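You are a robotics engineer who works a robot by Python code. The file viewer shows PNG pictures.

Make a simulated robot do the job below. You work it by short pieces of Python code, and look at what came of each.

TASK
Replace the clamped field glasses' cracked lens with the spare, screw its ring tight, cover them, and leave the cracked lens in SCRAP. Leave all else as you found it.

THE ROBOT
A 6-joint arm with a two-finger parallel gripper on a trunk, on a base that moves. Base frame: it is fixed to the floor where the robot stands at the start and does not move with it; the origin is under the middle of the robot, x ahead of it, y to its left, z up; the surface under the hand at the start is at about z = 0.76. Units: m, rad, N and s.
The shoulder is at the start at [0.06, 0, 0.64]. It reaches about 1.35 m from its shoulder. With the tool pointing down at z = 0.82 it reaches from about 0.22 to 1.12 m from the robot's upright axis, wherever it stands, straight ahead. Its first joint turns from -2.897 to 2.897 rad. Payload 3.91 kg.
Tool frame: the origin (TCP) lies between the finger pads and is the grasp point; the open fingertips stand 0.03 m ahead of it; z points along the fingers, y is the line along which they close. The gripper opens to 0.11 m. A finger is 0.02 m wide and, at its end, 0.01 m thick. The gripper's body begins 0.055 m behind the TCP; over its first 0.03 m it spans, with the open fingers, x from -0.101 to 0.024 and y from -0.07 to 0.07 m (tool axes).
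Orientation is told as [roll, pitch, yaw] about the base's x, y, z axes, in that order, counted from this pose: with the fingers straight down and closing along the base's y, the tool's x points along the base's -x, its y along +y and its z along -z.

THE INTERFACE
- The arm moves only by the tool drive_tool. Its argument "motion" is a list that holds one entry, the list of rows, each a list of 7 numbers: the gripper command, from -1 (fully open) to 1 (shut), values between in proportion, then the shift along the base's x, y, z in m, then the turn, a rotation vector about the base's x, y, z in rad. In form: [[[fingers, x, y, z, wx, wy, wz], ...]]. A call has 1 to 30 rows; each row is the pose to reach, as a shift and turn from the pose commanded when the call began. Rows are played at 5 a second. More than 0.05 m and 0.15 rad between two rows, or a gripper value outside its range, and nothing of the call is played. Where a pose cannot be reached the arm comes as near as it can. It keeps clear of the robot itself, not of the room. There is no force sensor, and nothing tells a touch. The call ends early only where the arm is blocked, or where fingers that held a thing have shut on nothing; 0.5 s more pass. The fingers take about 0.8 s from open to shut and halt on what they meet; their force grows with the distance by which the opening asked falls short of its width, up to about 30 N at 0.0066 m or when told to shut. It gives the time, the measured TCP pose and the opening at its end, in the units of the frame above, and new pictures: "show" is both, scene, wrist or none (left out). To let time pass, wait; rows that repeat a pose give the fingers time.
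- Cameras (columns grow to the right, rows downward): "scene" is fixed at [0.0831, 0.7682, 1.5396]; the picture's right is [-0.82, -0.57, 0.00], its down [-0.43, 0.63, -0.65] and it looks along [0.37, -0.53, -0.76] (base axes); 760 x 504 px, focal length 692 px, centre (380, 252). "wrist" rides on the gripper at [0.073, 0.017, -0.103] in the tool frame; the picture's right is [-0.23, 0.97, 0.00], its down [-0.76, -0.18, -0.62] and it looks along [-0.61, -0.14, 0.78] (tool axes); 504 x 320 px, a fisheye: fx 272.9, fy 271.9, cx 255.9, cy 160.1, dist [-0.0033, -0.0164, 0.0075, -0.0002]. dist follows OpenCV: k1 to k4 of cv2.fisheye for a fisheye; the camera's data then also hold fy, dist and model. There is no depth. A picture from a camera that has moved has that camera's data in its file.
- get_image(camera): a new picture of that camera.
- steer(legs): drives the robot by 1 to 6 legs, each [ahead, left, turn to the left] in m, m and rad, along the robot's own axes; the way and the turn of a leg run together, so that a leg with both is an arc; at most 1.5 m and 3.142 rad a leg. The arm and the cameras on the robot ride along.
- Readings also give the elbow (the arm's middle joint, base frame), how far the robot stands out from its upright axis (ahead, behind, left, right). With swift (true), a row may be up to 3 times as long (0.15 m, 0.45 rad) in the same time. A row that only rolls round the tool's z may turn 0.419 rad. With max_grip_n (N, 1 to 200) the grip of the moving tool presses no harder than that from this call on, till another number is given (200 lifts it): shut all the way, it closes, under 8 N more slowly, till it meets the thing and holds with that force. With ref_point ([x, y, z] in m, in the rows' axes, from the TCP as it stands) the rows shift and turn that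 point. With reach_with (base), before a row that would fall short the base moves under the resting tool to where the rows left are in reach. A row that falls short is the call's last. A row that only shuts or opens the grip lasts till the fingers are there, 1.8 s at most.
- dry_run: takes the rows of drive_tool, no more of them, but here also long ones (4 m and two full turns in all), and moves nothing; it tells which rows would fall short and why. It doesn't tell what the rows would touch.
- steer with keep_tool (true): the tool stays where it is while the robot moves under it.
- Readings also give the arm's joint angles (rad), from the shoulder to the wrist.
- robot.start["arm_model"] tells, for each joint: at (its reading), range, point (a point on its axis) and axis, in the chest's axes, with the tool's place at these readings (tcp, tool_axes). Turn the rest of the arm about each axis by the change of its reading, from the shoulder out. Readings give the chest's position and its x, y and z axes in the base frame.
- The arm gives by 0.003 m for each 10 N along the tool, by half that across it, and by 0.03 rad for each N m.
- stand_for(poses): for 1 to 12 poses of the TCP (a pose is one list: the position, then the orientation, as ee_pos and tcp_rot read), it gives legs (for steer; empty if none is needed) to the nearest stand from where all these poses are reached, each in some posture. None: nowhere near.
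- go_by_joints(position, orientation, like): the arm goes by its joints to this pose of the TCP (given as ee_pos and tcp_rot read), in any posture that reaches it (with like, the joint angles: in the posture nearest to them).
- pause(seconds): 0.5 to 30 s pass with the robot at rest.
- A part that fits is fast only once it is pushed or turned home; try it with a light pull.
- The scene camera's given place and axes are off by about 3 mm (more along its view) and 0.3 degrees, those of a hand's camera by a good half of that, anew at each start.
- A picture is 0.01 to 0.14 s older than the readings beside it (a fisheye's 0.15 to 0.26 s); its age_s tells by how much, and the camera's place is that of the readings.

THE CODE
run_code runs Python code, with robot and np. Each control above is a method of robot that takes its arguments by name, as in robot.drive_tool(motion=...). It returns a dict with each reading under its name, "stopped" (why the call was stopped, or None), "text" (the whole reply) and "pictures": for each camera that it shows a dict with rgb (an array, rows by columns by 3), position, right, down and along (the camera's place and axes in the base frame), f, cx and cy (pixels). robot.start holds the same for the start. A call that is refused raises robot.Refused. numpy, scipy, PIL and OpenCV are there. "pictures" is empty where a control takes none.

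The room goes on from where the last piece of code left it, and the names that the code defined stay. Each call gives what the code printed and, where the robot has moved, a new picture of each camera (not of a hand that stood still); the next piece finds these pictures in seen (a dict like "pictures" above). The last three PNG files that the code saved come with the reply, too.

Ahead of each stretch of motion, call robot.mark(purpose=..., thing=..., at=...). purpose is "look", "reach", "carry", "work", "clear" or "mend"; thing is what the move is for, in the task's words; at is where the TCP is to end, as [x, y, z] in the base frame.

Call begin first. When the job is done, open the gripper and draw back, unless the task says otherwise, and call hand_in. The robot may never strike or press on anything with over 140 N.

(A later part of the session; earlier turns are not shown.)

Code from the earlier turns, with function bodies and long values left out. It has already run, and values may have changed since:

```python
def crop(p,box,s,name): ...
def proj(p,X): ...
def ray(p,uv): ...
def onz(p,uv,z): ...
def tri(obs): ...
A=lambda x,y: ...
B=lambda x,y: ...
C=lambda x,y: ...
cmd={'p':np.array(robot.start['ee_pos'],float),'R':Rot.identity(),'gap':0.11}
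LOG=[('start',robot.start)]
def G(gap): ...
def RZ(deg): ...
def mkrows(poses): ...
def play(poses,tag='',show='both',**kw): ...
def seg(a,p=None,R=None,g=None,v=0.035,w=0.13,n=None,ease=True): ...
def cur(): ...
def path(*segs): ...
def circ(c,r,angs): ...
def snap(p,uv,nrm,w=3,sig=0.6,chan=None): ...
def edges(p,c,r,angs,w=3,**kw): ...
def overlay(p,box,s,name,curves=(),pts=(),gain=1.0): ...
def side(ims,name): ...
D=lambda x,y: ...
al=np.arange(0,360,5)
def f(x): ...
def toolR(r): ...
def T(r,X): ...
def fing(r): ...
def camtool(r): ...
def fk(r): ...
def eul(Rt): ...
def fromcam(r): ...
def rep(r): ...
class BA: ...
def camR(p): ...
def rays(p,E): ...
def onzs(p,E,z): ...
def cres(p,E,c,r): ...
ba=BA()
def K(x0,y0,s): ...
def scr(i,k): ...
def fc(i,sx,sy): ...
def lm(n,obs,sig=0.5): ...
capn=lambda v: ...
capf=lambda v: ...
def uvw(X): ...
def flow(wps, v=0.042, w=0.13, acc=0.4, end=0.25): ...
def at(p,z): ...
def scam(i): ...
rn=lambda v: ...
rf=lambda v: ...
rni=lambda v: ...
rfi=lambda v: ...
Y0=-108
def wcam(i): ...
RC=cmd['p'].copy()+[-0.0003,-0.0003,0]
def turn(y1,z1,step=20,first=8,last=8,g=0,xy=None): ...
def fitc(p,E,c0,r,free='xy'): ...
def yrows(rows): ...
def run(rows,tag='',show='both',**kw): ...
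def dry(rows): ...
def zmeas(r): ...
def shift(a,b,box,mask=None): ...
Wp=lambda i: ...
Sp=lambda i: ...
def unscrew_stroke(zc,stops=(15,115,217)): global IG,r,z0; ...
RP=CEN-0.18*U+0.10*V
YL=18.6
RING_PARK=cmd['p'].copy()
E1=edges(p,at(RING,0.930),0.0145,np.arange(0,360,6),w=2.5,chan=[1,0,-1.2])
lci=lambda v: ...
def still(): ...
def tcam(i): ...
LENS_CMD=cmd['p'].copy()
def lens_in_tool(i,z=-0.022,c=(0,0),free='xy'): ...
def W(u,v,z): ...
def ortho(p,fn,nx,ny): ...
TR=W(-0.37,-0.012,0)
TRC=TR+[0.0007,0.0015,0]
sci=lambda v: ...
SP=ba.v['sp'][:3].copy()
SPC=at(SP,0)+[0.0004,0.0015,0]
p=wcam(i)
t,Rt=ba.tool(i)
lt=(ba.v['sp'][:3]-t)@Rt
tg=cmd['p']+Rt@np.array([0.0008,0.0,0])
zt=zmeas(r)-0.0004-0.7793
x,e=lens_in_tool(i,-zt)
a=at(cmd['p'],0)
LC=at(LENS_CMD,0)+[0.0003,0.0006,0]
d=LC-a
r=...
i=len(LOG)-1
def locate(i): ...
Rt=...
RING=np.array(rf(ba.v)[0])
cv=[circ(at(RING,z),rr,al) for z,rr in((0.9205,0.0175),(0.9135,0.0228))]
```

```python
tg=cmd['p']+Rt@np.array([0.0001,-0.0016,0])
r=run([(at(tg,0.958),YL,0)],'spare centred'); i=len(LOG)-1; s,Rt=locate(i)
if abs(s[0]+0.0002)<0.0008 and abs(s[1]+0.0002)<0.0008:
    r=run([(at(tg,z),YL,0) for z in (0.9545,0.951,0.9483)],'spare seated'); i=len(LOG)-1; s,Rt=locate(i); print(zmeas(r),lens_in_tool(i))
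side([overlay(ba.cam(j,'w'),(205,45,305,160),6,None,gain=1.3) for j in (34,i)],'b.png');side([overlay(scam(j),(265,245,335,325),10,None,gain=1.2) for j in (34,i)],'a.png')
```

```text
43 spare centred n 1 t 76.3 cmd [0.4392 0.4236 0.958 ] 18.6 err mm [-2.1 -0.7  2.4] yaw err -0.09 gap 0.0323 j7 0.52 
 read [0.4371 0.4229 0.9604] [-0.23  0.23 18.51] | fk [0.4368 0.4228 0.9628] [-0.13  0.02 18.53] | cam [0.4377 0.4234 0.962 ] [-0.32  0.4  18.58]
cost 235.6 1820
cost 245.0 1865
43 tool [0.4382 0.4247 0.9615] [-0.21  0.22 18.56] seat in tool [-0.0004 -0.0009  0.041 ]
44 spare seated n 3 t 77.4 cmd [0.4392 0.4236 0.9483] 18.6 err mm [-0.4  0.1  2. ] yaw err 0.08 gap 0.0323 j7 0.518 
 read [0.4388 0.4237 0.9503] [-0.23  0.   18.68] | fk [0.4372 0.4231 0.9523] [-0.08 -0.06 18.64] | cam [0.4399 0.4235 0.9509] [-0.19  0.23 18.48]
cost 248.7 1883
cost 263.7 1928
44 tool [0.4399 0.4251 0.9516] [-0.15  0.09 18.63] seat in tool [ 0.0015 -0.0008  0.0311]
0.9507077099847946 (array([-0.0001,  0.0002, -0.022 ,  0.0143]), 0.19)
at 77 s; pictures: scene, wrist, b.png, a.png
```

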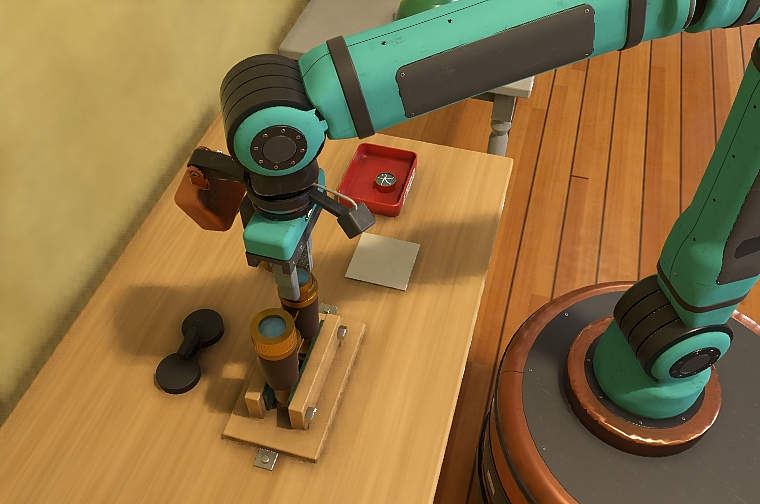

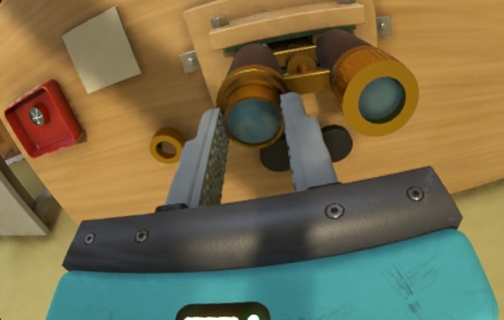

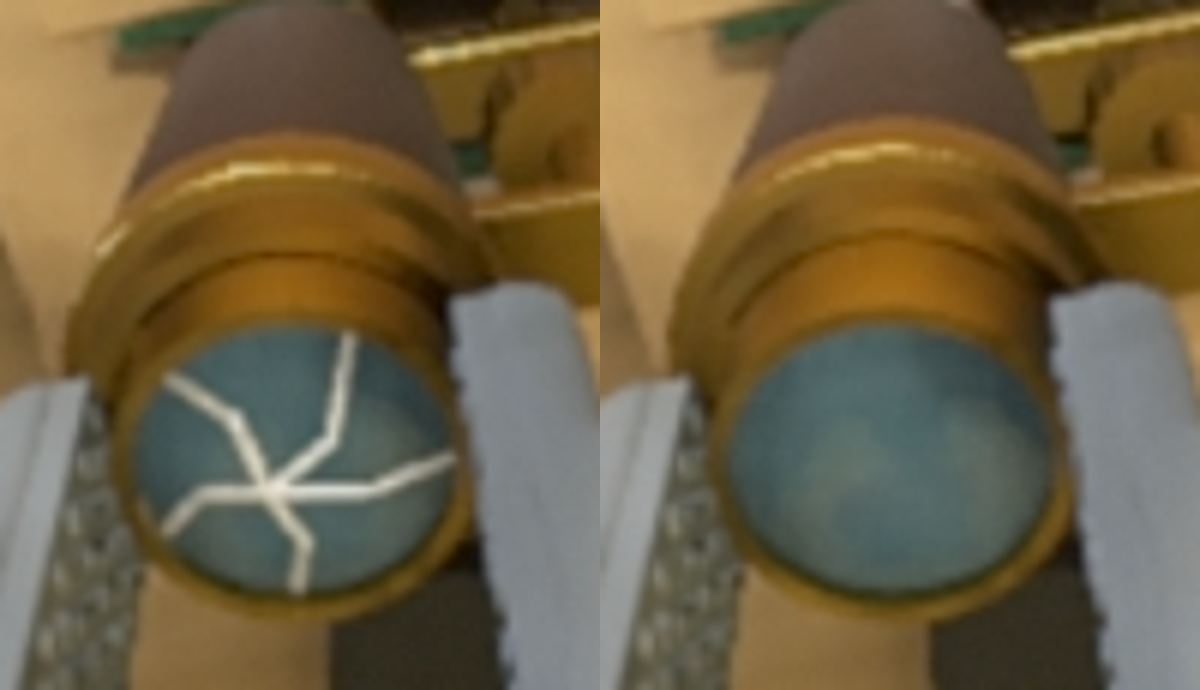

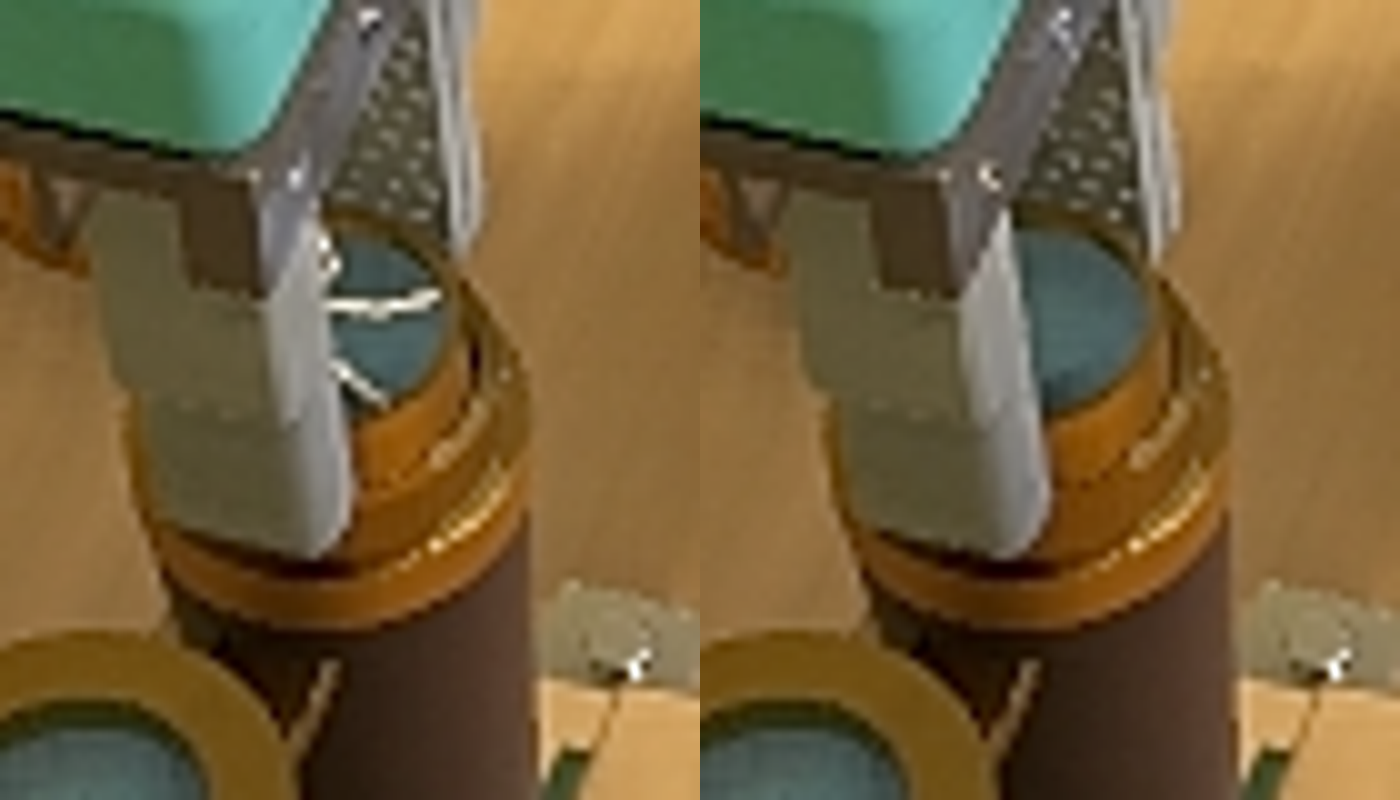

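```python
robot.mark(purpose='work',thing='spare lens',at=list(at(RING,0.9515)))
tg=cmd['p']+Rt@np.array([0.0013,-0.0004,0])
r=run([(at(tg,0.9478),YL,0)],'spare home'); i=len(LOG)-1; s,Rt=locate(i); print(zmeas(r),lens_in_tool(i))
side([overlay(ba.cam(j,'w'),(205,45,305,160),6,None,gain=1.3) for j in (34,i)],'b.png');side([overlay(scam(j),(265,245,335,325),10,None,gain=1.2) for j in (34,i)],'a.png')
```

```text
45 spare home n 1 t 77.8 cmd [0.4381 0.4228 0.9478] 18.6 err mm [0.4 0.5 2.4] yaw err 0.02 gap 0.0323 j7 0.518 
 read [0.4385 0.4233 0.9502] [ 0.06 -0.4  18.62] | fk [0.4369 0.4231 0.9516] [ 0.1  -0.4  18.65] | cam [0.44   0.423  0.9517] [-0.02 -0.36 18.44]
cost 269.8 1946
cost 272.8 1991
45 tool [0.439  0.424  0.9501] [ 0.03 -0.29 18.64] seat in tool [ 0.0005 -0.0001  0.0296]
0.9507247633870072 (array([-0.0001,  0.0002, -0.022 ,  0.0143]), 0.2)
at 78 s; pictures: scene, wrist, b.png, a.png
```

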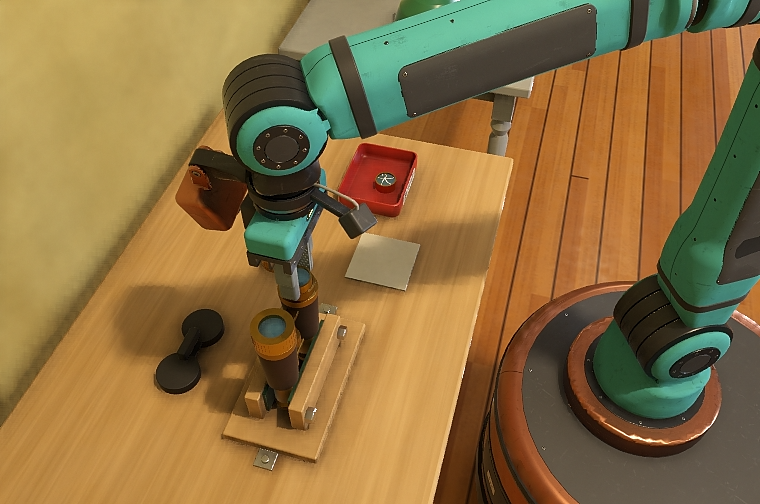

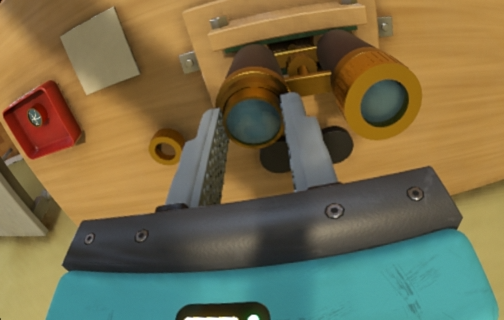

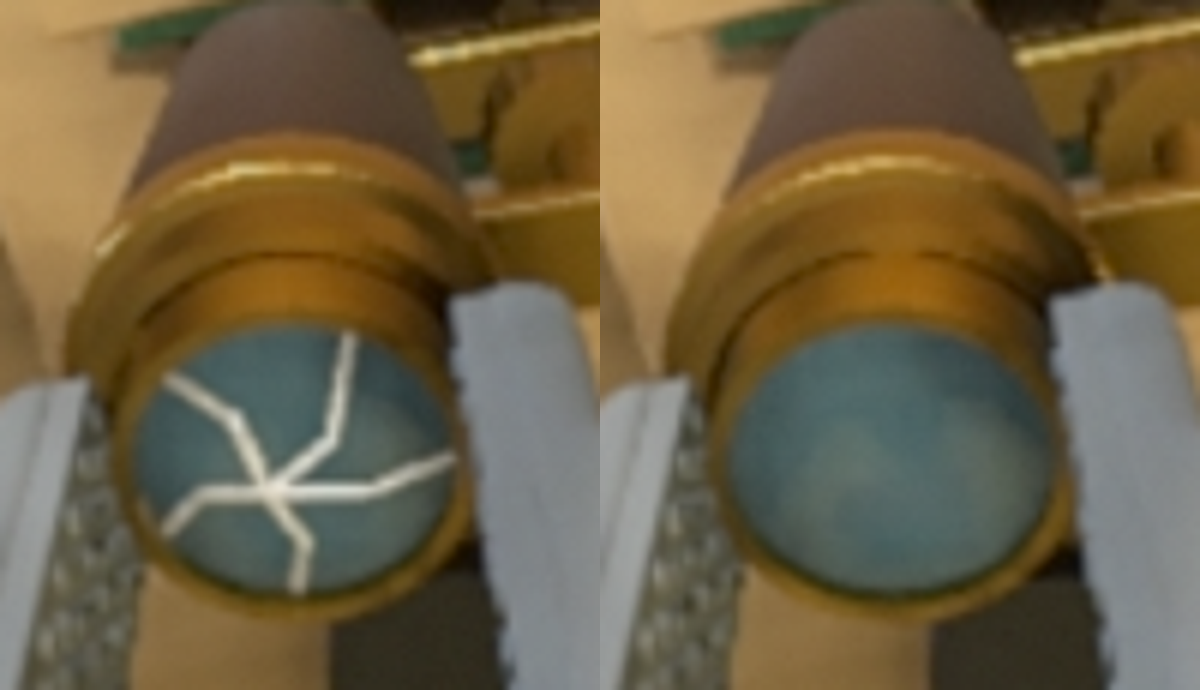

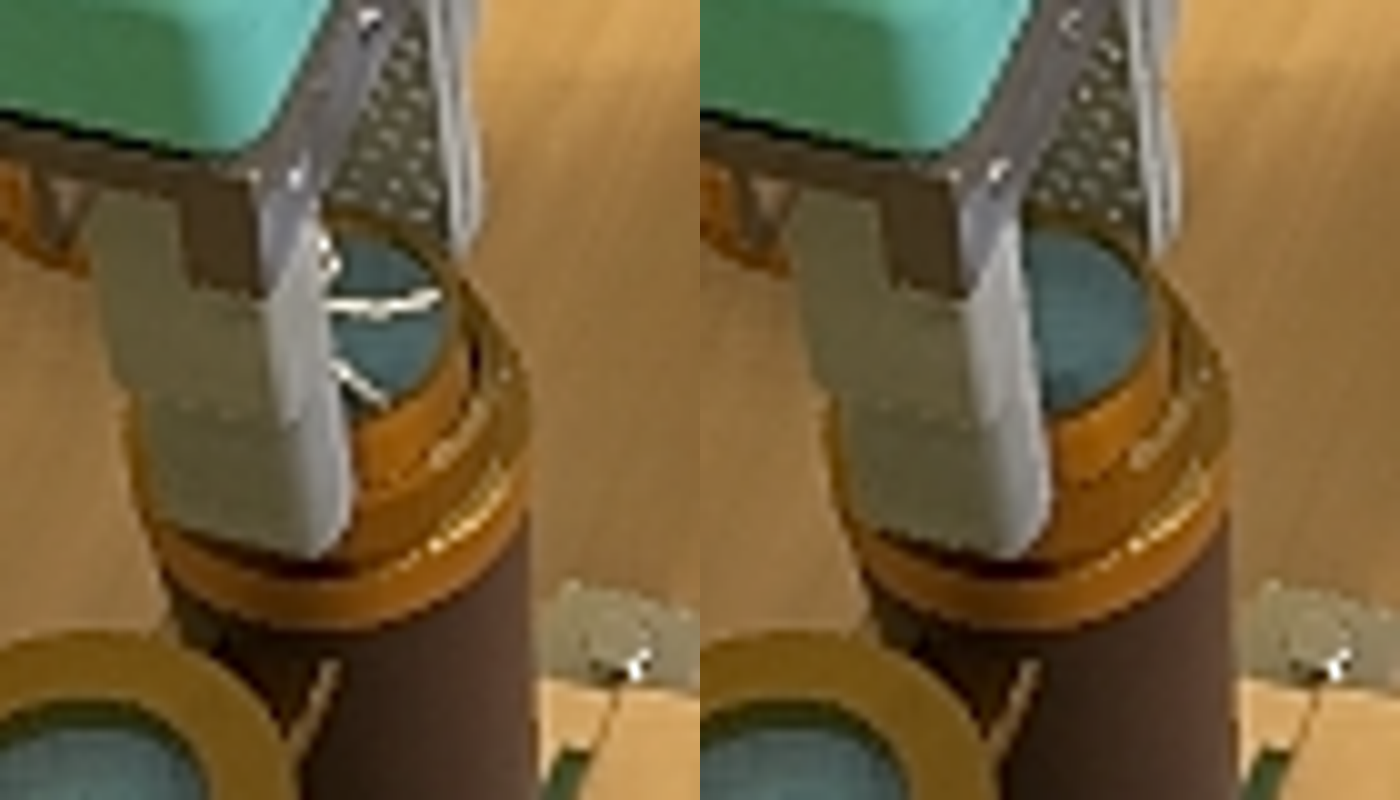

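```python
robot.mark(purpose='clear',thing='spare lens',at=list(at(RING,0.985)))
r=run([(at(cmd['p'],0.9485),YL,0.048)],'spare released'); print(lens_in_tool(len(LOG)-1))
a=at(cmd['p'],0); d=at(RING_PARK,0)-a
robot.mark(purpose='reach',thing="lens's ring",at=list(at(RP,0.7975)))
r=run(flow([(at(a,0.972),YL,0.048),(at(a+0.15*d,0.986),YL,0.05),(at(a+0.5*d,0.975),YL,0.056),(at(a+0.92*d,0.895),YL,0.062),(at(a+d,0.845),YL,0.062),(at(a+d,0.818),YL,0.062)]),'above ring'); i=len(LOG)-1
def ring_in_tool(i,z=-0.0164,c=(0,0),w0=6):
    p=tcam(i); x=np.array([*c,z,0.0235])
    for w in (w0,2.5):
        E=edges(p,x[:3],0.0235,np.arange(125,250,4),w=w,chan=[0,-0.5,1.5]); x,e=fitc(p,E,x[:3],0.0235,'xy')
    return x,e
zr=zmeas(r)-0.7975+0.0164; x,e=ring_in_tool(i,-zr); print(x,e,'ref',ring_in_tool(31))
p=scam(i);E=edges(p,at(RING,0.931),0.0143,np.arange(0,360,6),w=2.5,chan=[1,0,-1.2]);print('spare',fitc(p,E,at(RING,0.931),0.0143,'xy'),'old',fitc(p,E1,at(RING,0.931),0.0143,'xy'))
side([overlay(scam(j),(270,255,325,315),12,None,gain=1.2) for j in (30,i)],'a.png');overlay(tcam(i),(170,30,350,180),5,'b.png',[circ(x[:3],0.0235,al),circ(x[:3],0.0145,al)])
```

```text
46 spare released n 1 t 78.5 cmd [0.4381 0.4228 0.9485] 18.6 err mm [ 0.9 -1.5  2. ] yaw err 0.02 gap 0.0481 j7 0.517 
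 read [0.439  0.4213 0.9505] [-0.06  0.06 18.62] | fk [0.4362 0.4211 0.9513] [ 0.05 -0.07 18.56] | cam [0.4382 0.4223 0.9512] [-0.13  0.08 18.54]
(array([-0.0032, -0.0017, -0.022 ,  0.0143]), 0.27)
47 above ring n 10 t 81.0 cmd [0.5803 0.3205 0.818 ] 18.6 err mm [-0.3 -1.9  2.6] yaw err 0.02 gap 0.0626 j7 0.229 
 read [0.58   0.3186 0.8206] [-0.17 -0.06 18.62] | fk [0.5774 0.3192 0.823 ] [-0.03 -0.17 18.61] | cam [0.5793 0.3196 0.8214] [-0.12  0.02 18.51]
[ 0.0003  0.0005 -0.0401  0.0235] 0.32 ref (array([ 0.0003,  0.0003, -0.0164,  0.0235]), 0.49)
spare (array([0.4379, 0.4236, 0.931 , 0.0143]), 0.3) old (array([0.4384, 0.4239, 0.931 , 0.0143]), 0.29)
at 81 s; pictures: scene, wrist, a.png, b.png
```

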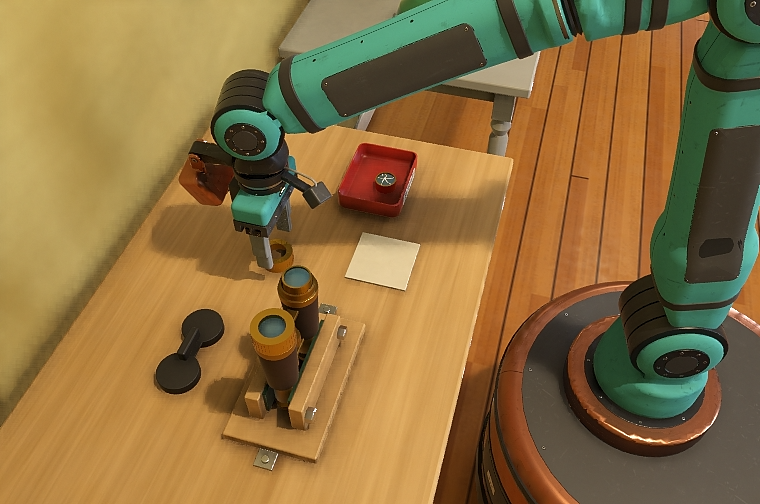

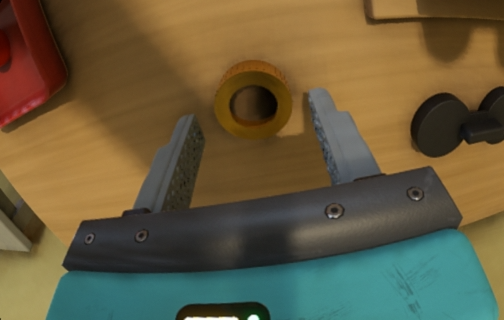

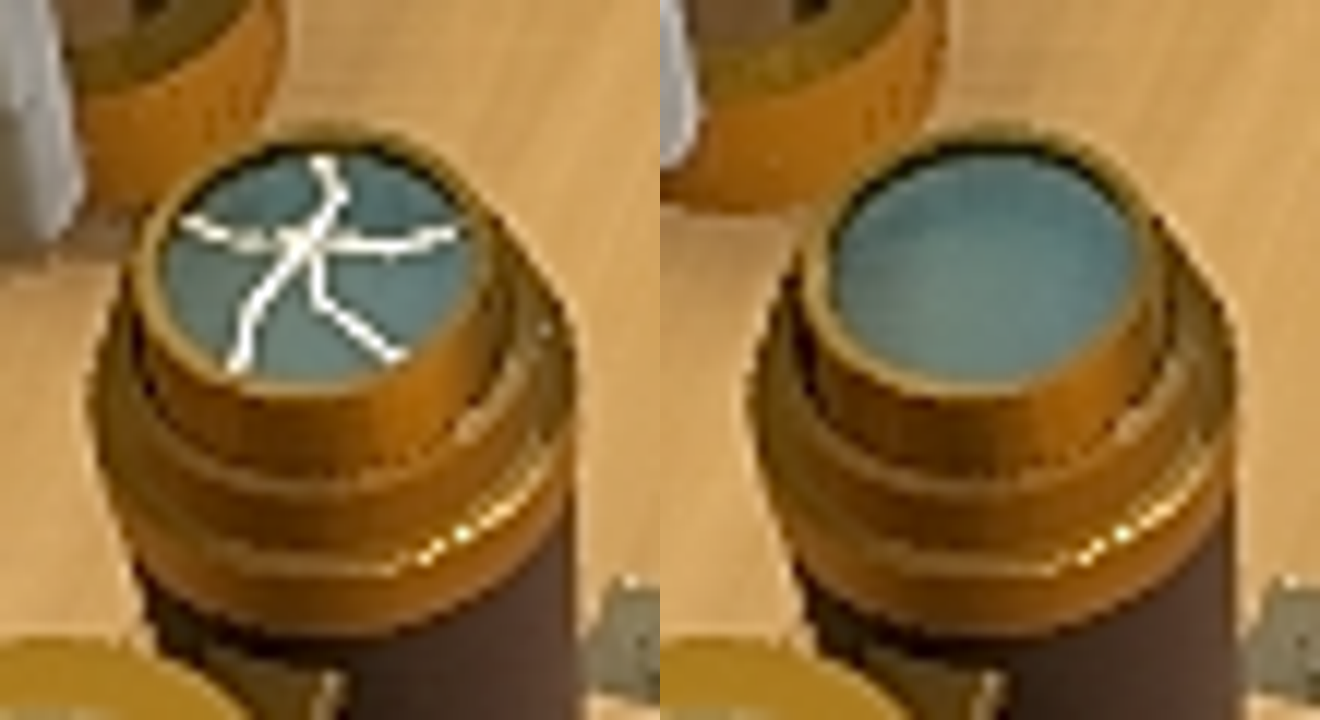

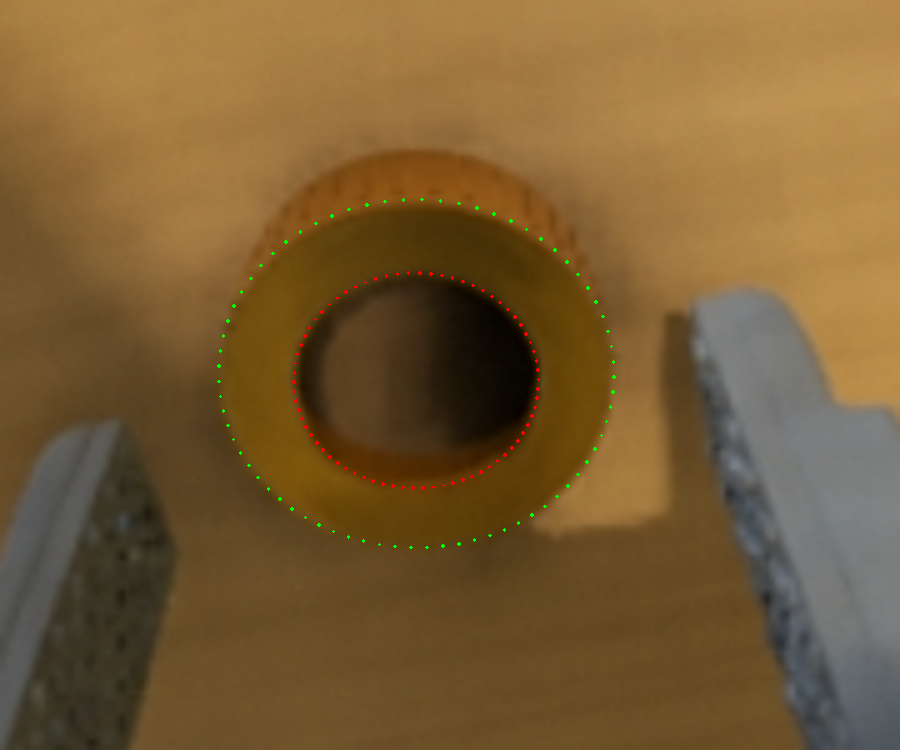

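```python
r=run([(at(RING_PARK,z),YL,0.058) for z in (0.807,0.799,0.7945)],'at ring'); i=len(LOG)-1
x,e=ring_in_tool(i,-(zmeas(r)-0.7975+0.0164)); print(x,e); assert abs(x[0])<0.0014 and abs(x[1])<0.0025
r=run([(cmd['p'],YL,0)],'grip ring',max_grip_n=200); i=len(LOG)-1; IR=i; ZR=zmeas(r)-0.7975+0.0164; print(ring_in_tool(i,-ZR)); assert 0.044<r['finger_gap']<0.048
Y1=102; a=at(cmd['p'],0); RC2=at(RC,0)+[-0.0004,-0.0008,0]; d=RC2-a
robot.mark(purpose='carry',thing="lens's ring",at=list(at(RING,0.9525)))
r=run(flow([(at(a,0.83),YL+3,0),(at(a+0.12*d,0.92),YL+25,0),(at(a+0.55*d,0.995),YL+55,0),(at(a+0.98*d,0.992),Y1-3,0),(at(RC2,0.971),Y1,0)],w=0.14),'ring over barrel'); i=len(LOG)-1
print(ring_in_tool(i,-ZR))
def collar_in_tool(i,c=(0,0)):
    p=tcam(i); z=0.9035-zmeas(LOG[i][1]); x=np.array([*c,z,0.0228])
    for w in (5,2.5):
        E=edges(p,x[:3],0.0228,np.arange(-62,40,3),w=w,chan=[-1,-0.3,1.5]); x,e=fitc(p,E,x[:3],0.0228,'xy')
    return x,e,len(E)
for j in (11,16,17,22,23,28,34,35,42,44,45,i): print(j,collar_in_tool(j))
side([overlay(tcam(j),(200,35,310,170),5,None,[circ(collar_in_tool(j)[0][:3],0.0228,np.arange(-90,70,6))],gain=1.3) for j in (23,29,i)],'b.png');overlay(scam(i),(255,225,335,325),9,'a.png',gain=1.2)
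```

```text
48 at ring n 3 t 82.1 cmd [0.5803 0.3205 0.7945] 18.6 err mm [-1.4 -3.2  1.1] yaw err 0.02 gap 0.0586 j7 0.229 
 read [0.5789 0.3173 0.7956] [-0.17  0.06 18.62] | fk [0.579  0.3196 0.7982] [-0.04 -0.12 18.56] | cam [0.5807 0.3195 0.7958] [-0.25  0.11 18.53]
[ 0.0019  0.0006 -0.015   0.0235] 0.55
Traceback (most recent call last):
  File "code41", line 3, in <module>
    x,e=ring_in_tool(i,-(zmeas(r)-0.7975+0.0164)); print(x,e); assert abs(x[0])<0.0014 and abs(x[1])<0.0025
                                                                      ^^^^^^^^^^^^^^^^^^^^^^^^^^^^^^^^^^^^^
AssertionError
at 82 s; pictures: scene, wrist
```

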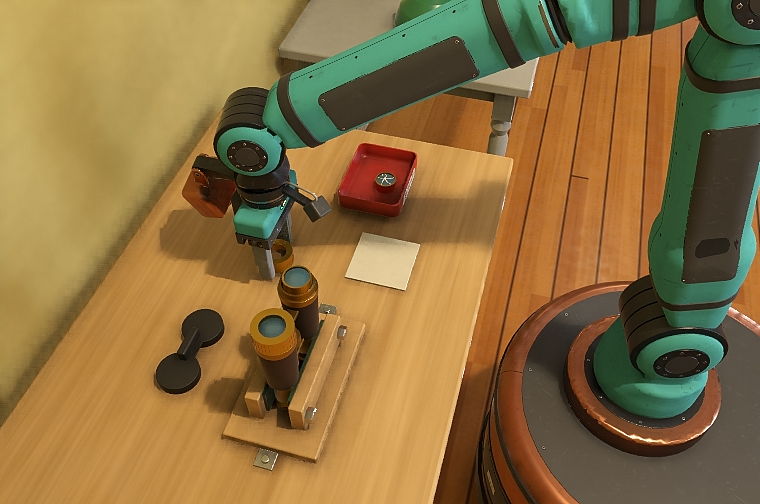

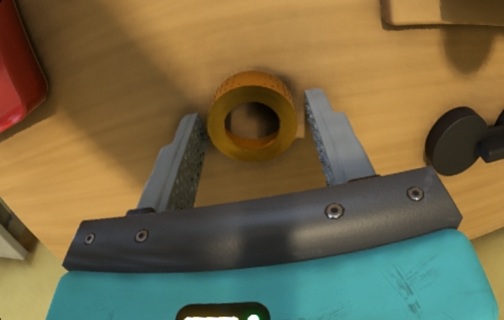

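```python
print(ring_in_tool(48,-0.0161))
tg=cmd['p']+toolR(r)@np.array([0.0011,-0.0003,0])
r=run([(tg,YL,0.054),(tg,YL,0)],'grip ring',max_grip_n=200); i=len(LOG)-1; IR=i; ZR=0.0161; print(zmeas(r),ring_in_tool(i,-ZR)); assert 0.044<r['finger_gap']<0.048
Y1=102; a=at(cmd['p'],0); RC2=at(RC,0)+[-0.0004,-0.0008,0]; d=RC2-a
robot.mark(purpose='carry',thing="lens's ring",at=list(at(RING,0.9525)))
r=run(flow([(at(a,0.83),YL+3,0),(at(a+0.12*d,0.92),YL+25,0),(at(a+0.55*d,0.995),YL+55,0),(at(a+0.98*d,0.992),Y1-3,0),(at(RC2,0.971),Y1,0)],w=0.14),'ring over barrel'); i=len(LOG)-1
print(ring_in_tool(i,-ZR))
def collar_in_tool(i,c=(0,0)):
    p=tcam(i); z=0.9035-zmeas(LOG[i][1]); x=np.array([*c,z,0.0228])
    for w in (5,2.5):
        E=edges(p,x[:3],0.0228,np.arange(-62,40,3),w=w,chan=[-1,-0.3,1.5]); x,e=fitc(p,E,x[:3],0.0228,'xy')
    return x,e,len(E)
for j in (11,16,17,22,23,28,34,35,42,44,45,i): print(j,collar_in_tool(j))
side([overlay(tcam(j),(200,35,310,170),5,None,[circ(collar_in_tool(j)[0][:3],0.0228,np.arange(-90,70,6))],gain=1.3) for j in (23,29,i)],'b.png');overlay(scam(i),(255,225,335,325),9,'a.png',gain=1.2)
```

```text
(array([ 0.001 ,  0.0007, -0.0161,  0.0235]), 0.5)
49 grip ring n 2 t 83.0 cmd [0.5793 0.3199 0.7945] 18.6 err mm [-0.2 -0.8  2.5] yaw err -0.04 gap 0.0463 j7 0.23 
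 read [0.5791 0.3191 0.797 ] [-0.17  0.34 18.56] | fk [0.5772 0.318  0.7996] [-0.11 -0.01 18.59] | cam [0.5791 0.3197 0.796 ] [-0.24  0.26 18.58]
0.7971102595348168 (array([-0.0007, -0.0004, -0.0161,  0.0235]), 0.61)
50 ring over barrel n 14 t 86.4 cmd [0.4392 0.4243 0.971 ] 102.0 err mm [-1.6 -1.8  2.6] yaw err 0.04 gap 0.0463 j7 -0.937 
 read [0.4376 0.4225 0.9736] [ -0.06   0.06 102.04] | fk [0.4367 0.4221 0.9748] [ -0.13   0.04 102.01] | cam [0.4389 0.4233 0.975 ] [ -0.04   0.02 101.91]
(array([-0.0004,  0.0002, -0.0161,  0.0235]), 0.84)
11 (array([-0.0003,  0.0001, -0.0461,  0.0228]), 0.48, 33)
16 (array([ 0.0003, -0.0002, -0.0471,  0.0228]), 0.51, 34)
17 (array([ 0.0004,  0.    , -0.0472,  0.0228]), 0.64, 34)
22 (array([ 0.    , -0.0005, -0.0478,  0.0228]), 0.38, 28)
23 (array([ 0.0004,  0.0003, -0.0477,  0.0228]), 0.47, 33)
28 (array([-0.0001, -0.0002, -0.0541,  0.0228]), 0.19, 30)
34 (array([-0.0007, -0.    , -0.0489,  0.0228]), 0.25, 33)
35 (array([-0.002 , -0.0004, -0.0794,  0.0228]), 0.26, 34)
42 (array([-0.0002,  0.0018, -0.0598,  0.0228]), 0.21, 33)
44 (array([ 0.0012, -0.001 , -0.0472,  0.0228]), 0.35, 32)
45 (array([ 0.0002, -0.0007, -0.0472,  0.0228]), 0.31, 33)
50 (array([ 0.0001,  0.0014, -0.0705,  0.0228]), 0.58, 34)
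at 86 s; pictures: scene, wrist, b.png, a.png
```

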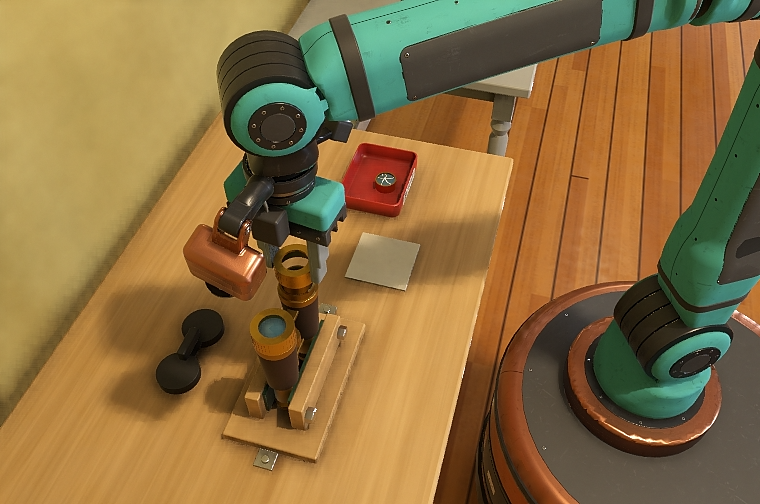

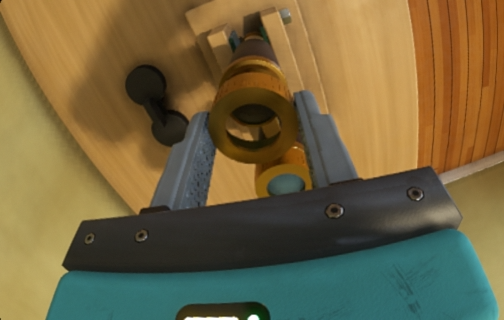

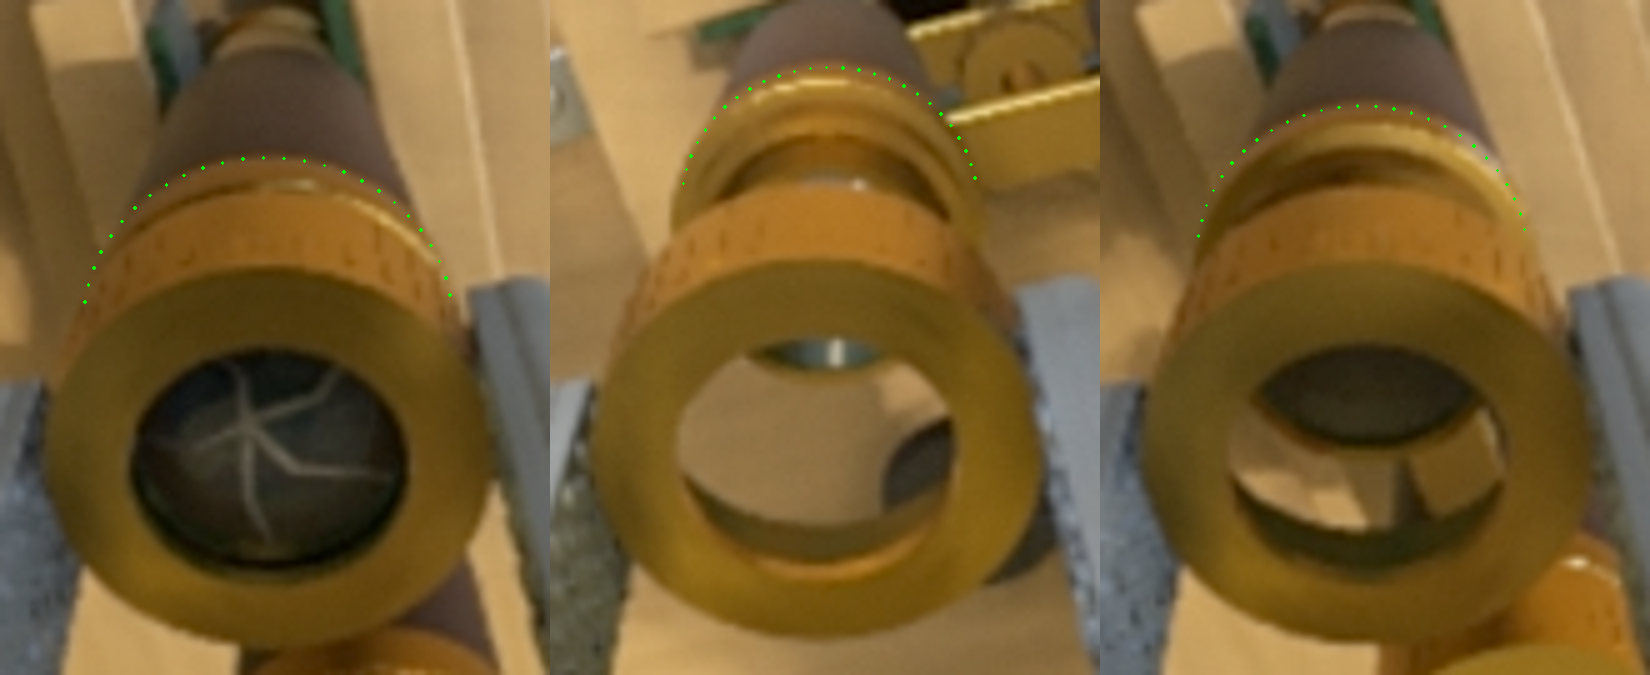

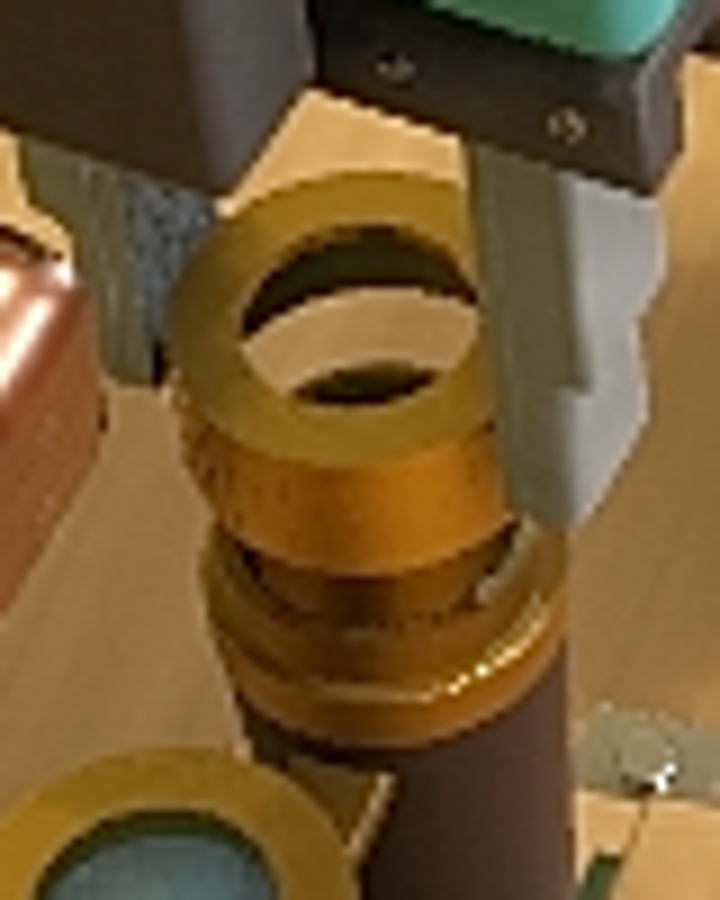

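```python
tg=cmd['p']+toolR(r)@np.array([0.0,-0.0007,0])
r=run([(at(tg,z),Y1,0) for z in (0.964,0.9585,0.9558)],'ring at thread'); i=len(LOG)-1
print(zmeas(r),ring_in_tool(i,-ZR),collar_in_tool(i))
def ring_scene(i,z,free='xy',an=np.r_[np.arange(-60,50,4)]):
    p=scam(i); x=np.r_[at(RING,z),0.0145]
    for w in (3,2):
        E=edges(p,x[:3],0.0145,np.arange(0,360,6),w=w,chan=[1,0.5,-1]); x,e=fitc(p,E,x[:3],0.0145,free)
    return x,e
print(RING,ring_scene(i,zmeas(r)-ZR),ring_scene(23,zmeas(LOG[23][1])-0.015),ring_scene(5,RING[2]))
side([overlay(tcam(j),(200,35,310,170),5,None,gain=1.3) for j in (23,28,i)],'b.png');side([overlay(scam(j),(265,235,335,325),9,None,gain=1.2) for j in (23,i)],'a.png')
```

```text
51 ring at thread n 3 t 87.3 cmd [0.4399 0.4244 0.9558] 102 err mm [-0.9 -0.8  1.9] yaw err 0.04 gap 0.0463 j7 -0.937 
 read [0.439  0.4236 0.9577] [ -0.06   0.06 102.04] | fk [0.4377 0.4215 0.9605] [ -0.13   0.03 101.89] | cam [0.4391 0.4237 0.9603] [ -0.2   -0.09 101.9 ]
0.9590690873935364 (array([-0.0002,  0.0005, -0.0161,  0.0235]), 0.96) (array([ 0.0005,  0.0004, -0.0556,  0.0228]), 0.33, 34)
[0.4387 0.4238 0.9337] (array([0.4399, 0.4219, 0.943 , 0.0145]), 0.38) (array([0.4387, 0.4238, 0.9362, 0.0145]), 0.12) (array([0.4389, 0.4237, 0.9337, 0.0145]), 0.19)
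at 87 s; pictures: scene, wrist, b.png, a.png
```

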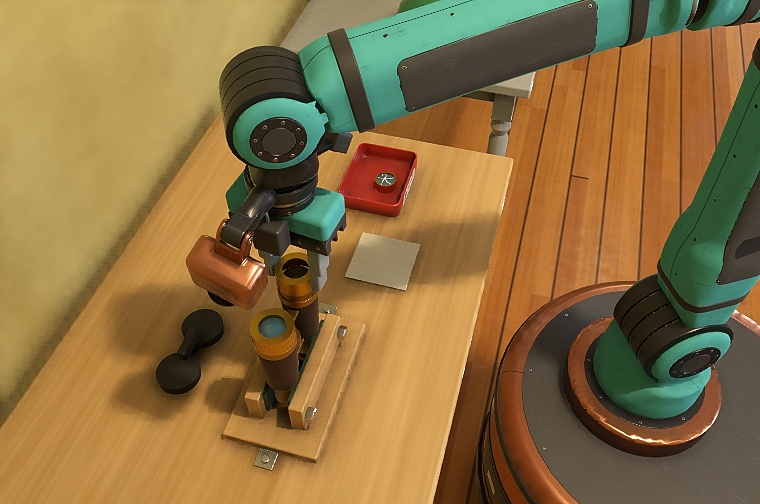

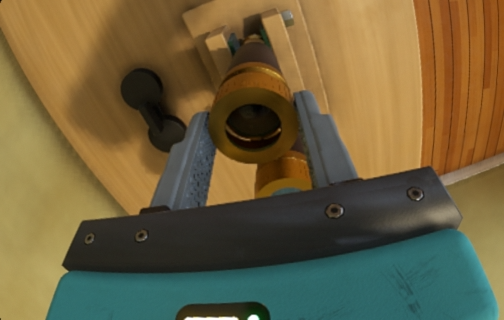

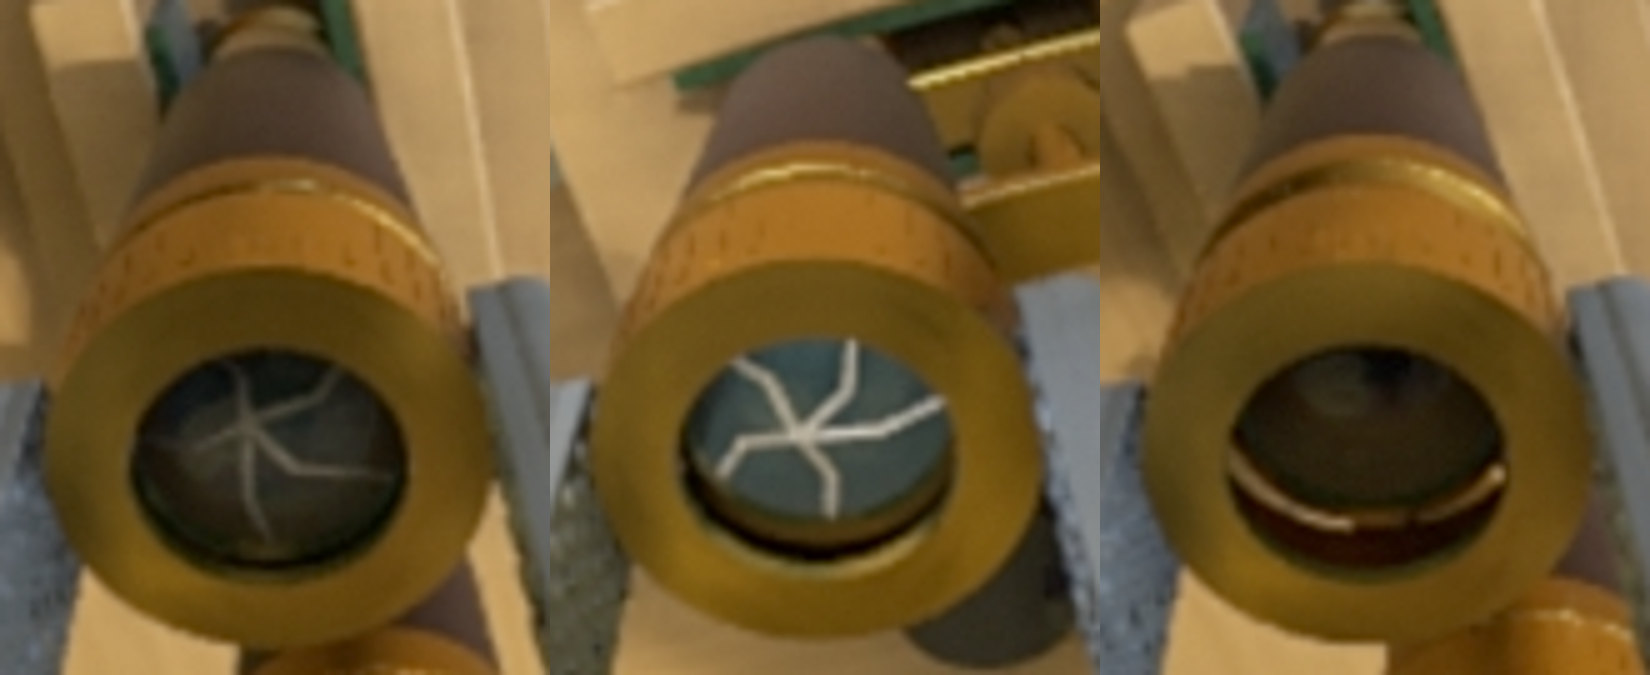

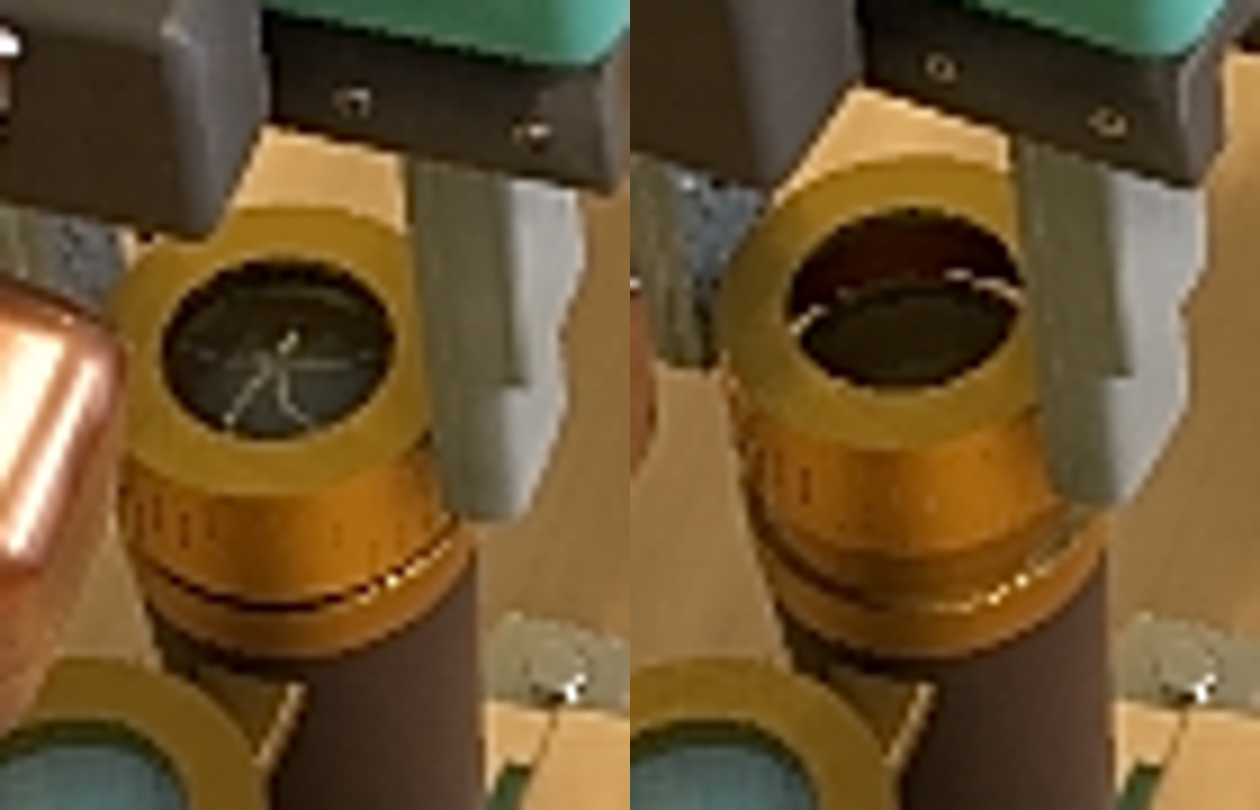

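```python
tg=cmd['p']+[-0.0003,0.0003,0]
r=run([(at(tg,z),Y1,0) for z in (0.9515,0.9485,0.9462)],'ring on thread'); i=len(LOG)-1
print(zmeas(r),ring_in_tool(i,-ZR),collar_in_tool(i))
print(ring_scene(i,0.937,'z'),ring_scene(i,0.9367),ring_scene(23,0.936,'z'),ring_scene(5,RING[2],'z'))
side([overlay(tcam(j),(200,35,310,170),5,None,gain=1.3) for j in (23,i)],'b.png');side([overlay(scam(j),(265,235,335,325),9,None,gain=1.2) for j in (23,i)],'a.png')
```

```text
52 ring on thread n 3 t 88.2 cmd [0.4396 0.4247 0.9462] 102 err mm [ 0.  -0.9  4.6] yaw err 0.04 gap 0.0463 j7 -0.937 
 read [0.4396 0.4238 0.9508] [ -0.17  -0.06 102.04] | fk [0.4375 0.4231 0.9529] [ -0.31  -0.1  102.01] | cam [0.4401 0.4249 0.9524] [ -0.21  -0.07 101.98]
0.9516263173018071 (array([ 0.0001,  0.0007, -0.0161,  0.0235]), 0.78) (array([ 0.0009,  0.0003, -0.0481,  0.0228]), 0.3, 32)
(array([0.4387, 0.4238, 0.9367, 0.0145]), 0.21) (array([0.4388, 0.4238, 0.9367, 0.0145]), 0.21) (array([0.4387, 0.4238, 0.9361, 0.0145]), 0.13) (array([0.4387, 0.4238, 0.9339, 0.0145]), 0.18)
at 88 s; pictures: scene, wrist, b.png, a.png
```

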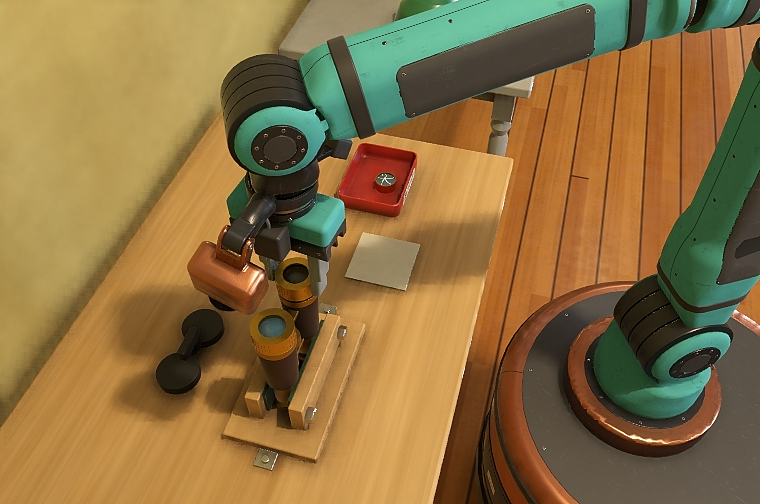

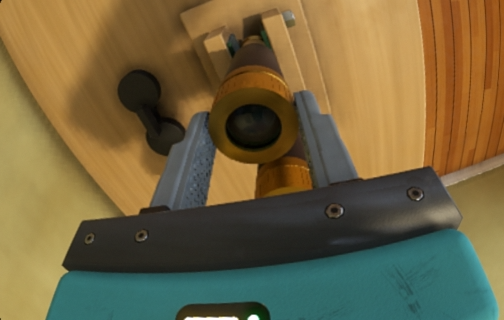

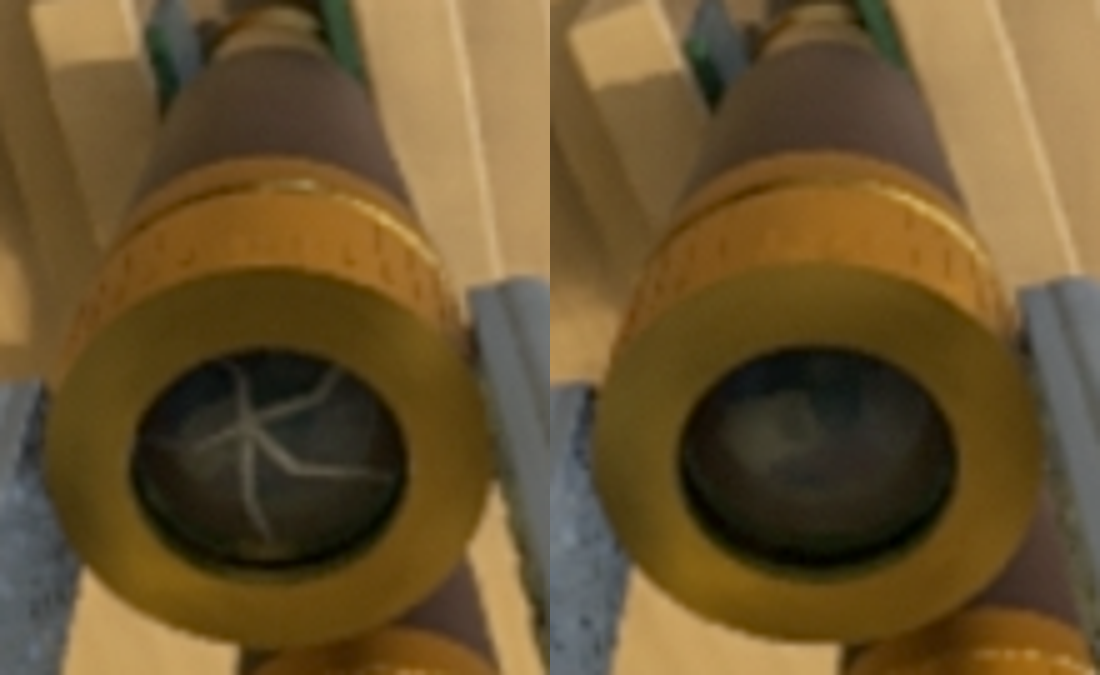

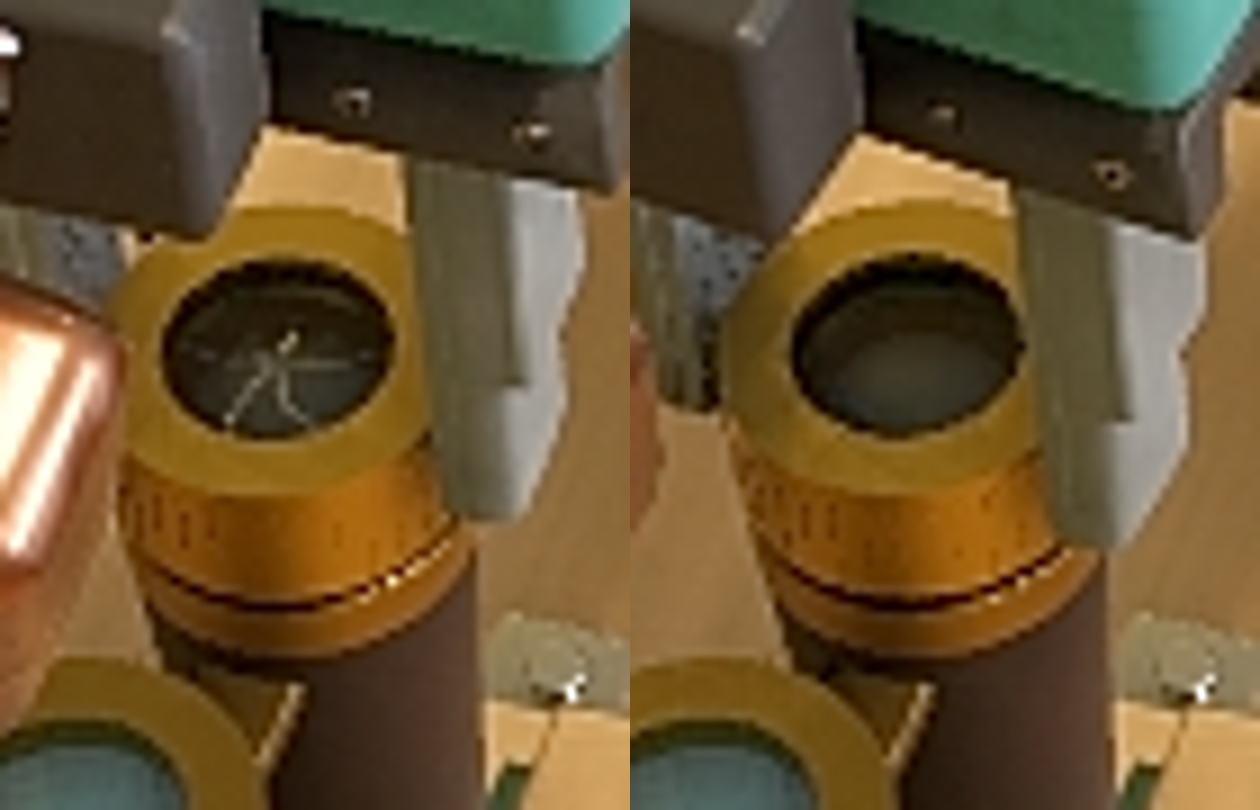

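```python
robot.mark(purpose='work',thing="lens's ring",at=list(at(RING,0.949)))
r=run(turn(Y0,0.9462,step=21,xy=RC),'screw 1'); i=len(LOG)-1; TURNED=Y1-Y0
def rel_h(i): return [ (j,shift(Sp(j),Sp(i),(278,268,289,286))) for j in (10,15,21,27)]
print(zmeas(r),rel_h(i))
side([overlay(scam(j),(265,245,335,325),7,None,gain=1.2) for j in (21,27,i)],'a.png')
```

```text
53 screw 1 n 12 t 91.3 cmd [0.4396 0.4251 0.9462] -108.0 err mm [-1.7 -1.4  5.3] yaw err 0.17 gap 0.0463 j7 2.724 
 read [0.4379 0.4237 0.9515] [   0.06   -0.06 -107.83] | fk [0.4377 0.4215 0.9522] [   0.1    -0.04 -107.86] | cam [0.4413 0.4222 0.9505] [  -0.05   -0.18 -107.88]
0.9509662041385516 [(10, array([-0.25, -1.35])), (15, array([-0.11, -0.8 ])), (21, array([ 0.06, -0.23])), (27, array([0.17, 0.25]))]
at 91 s; pictures: scene, wrist, a.png
```

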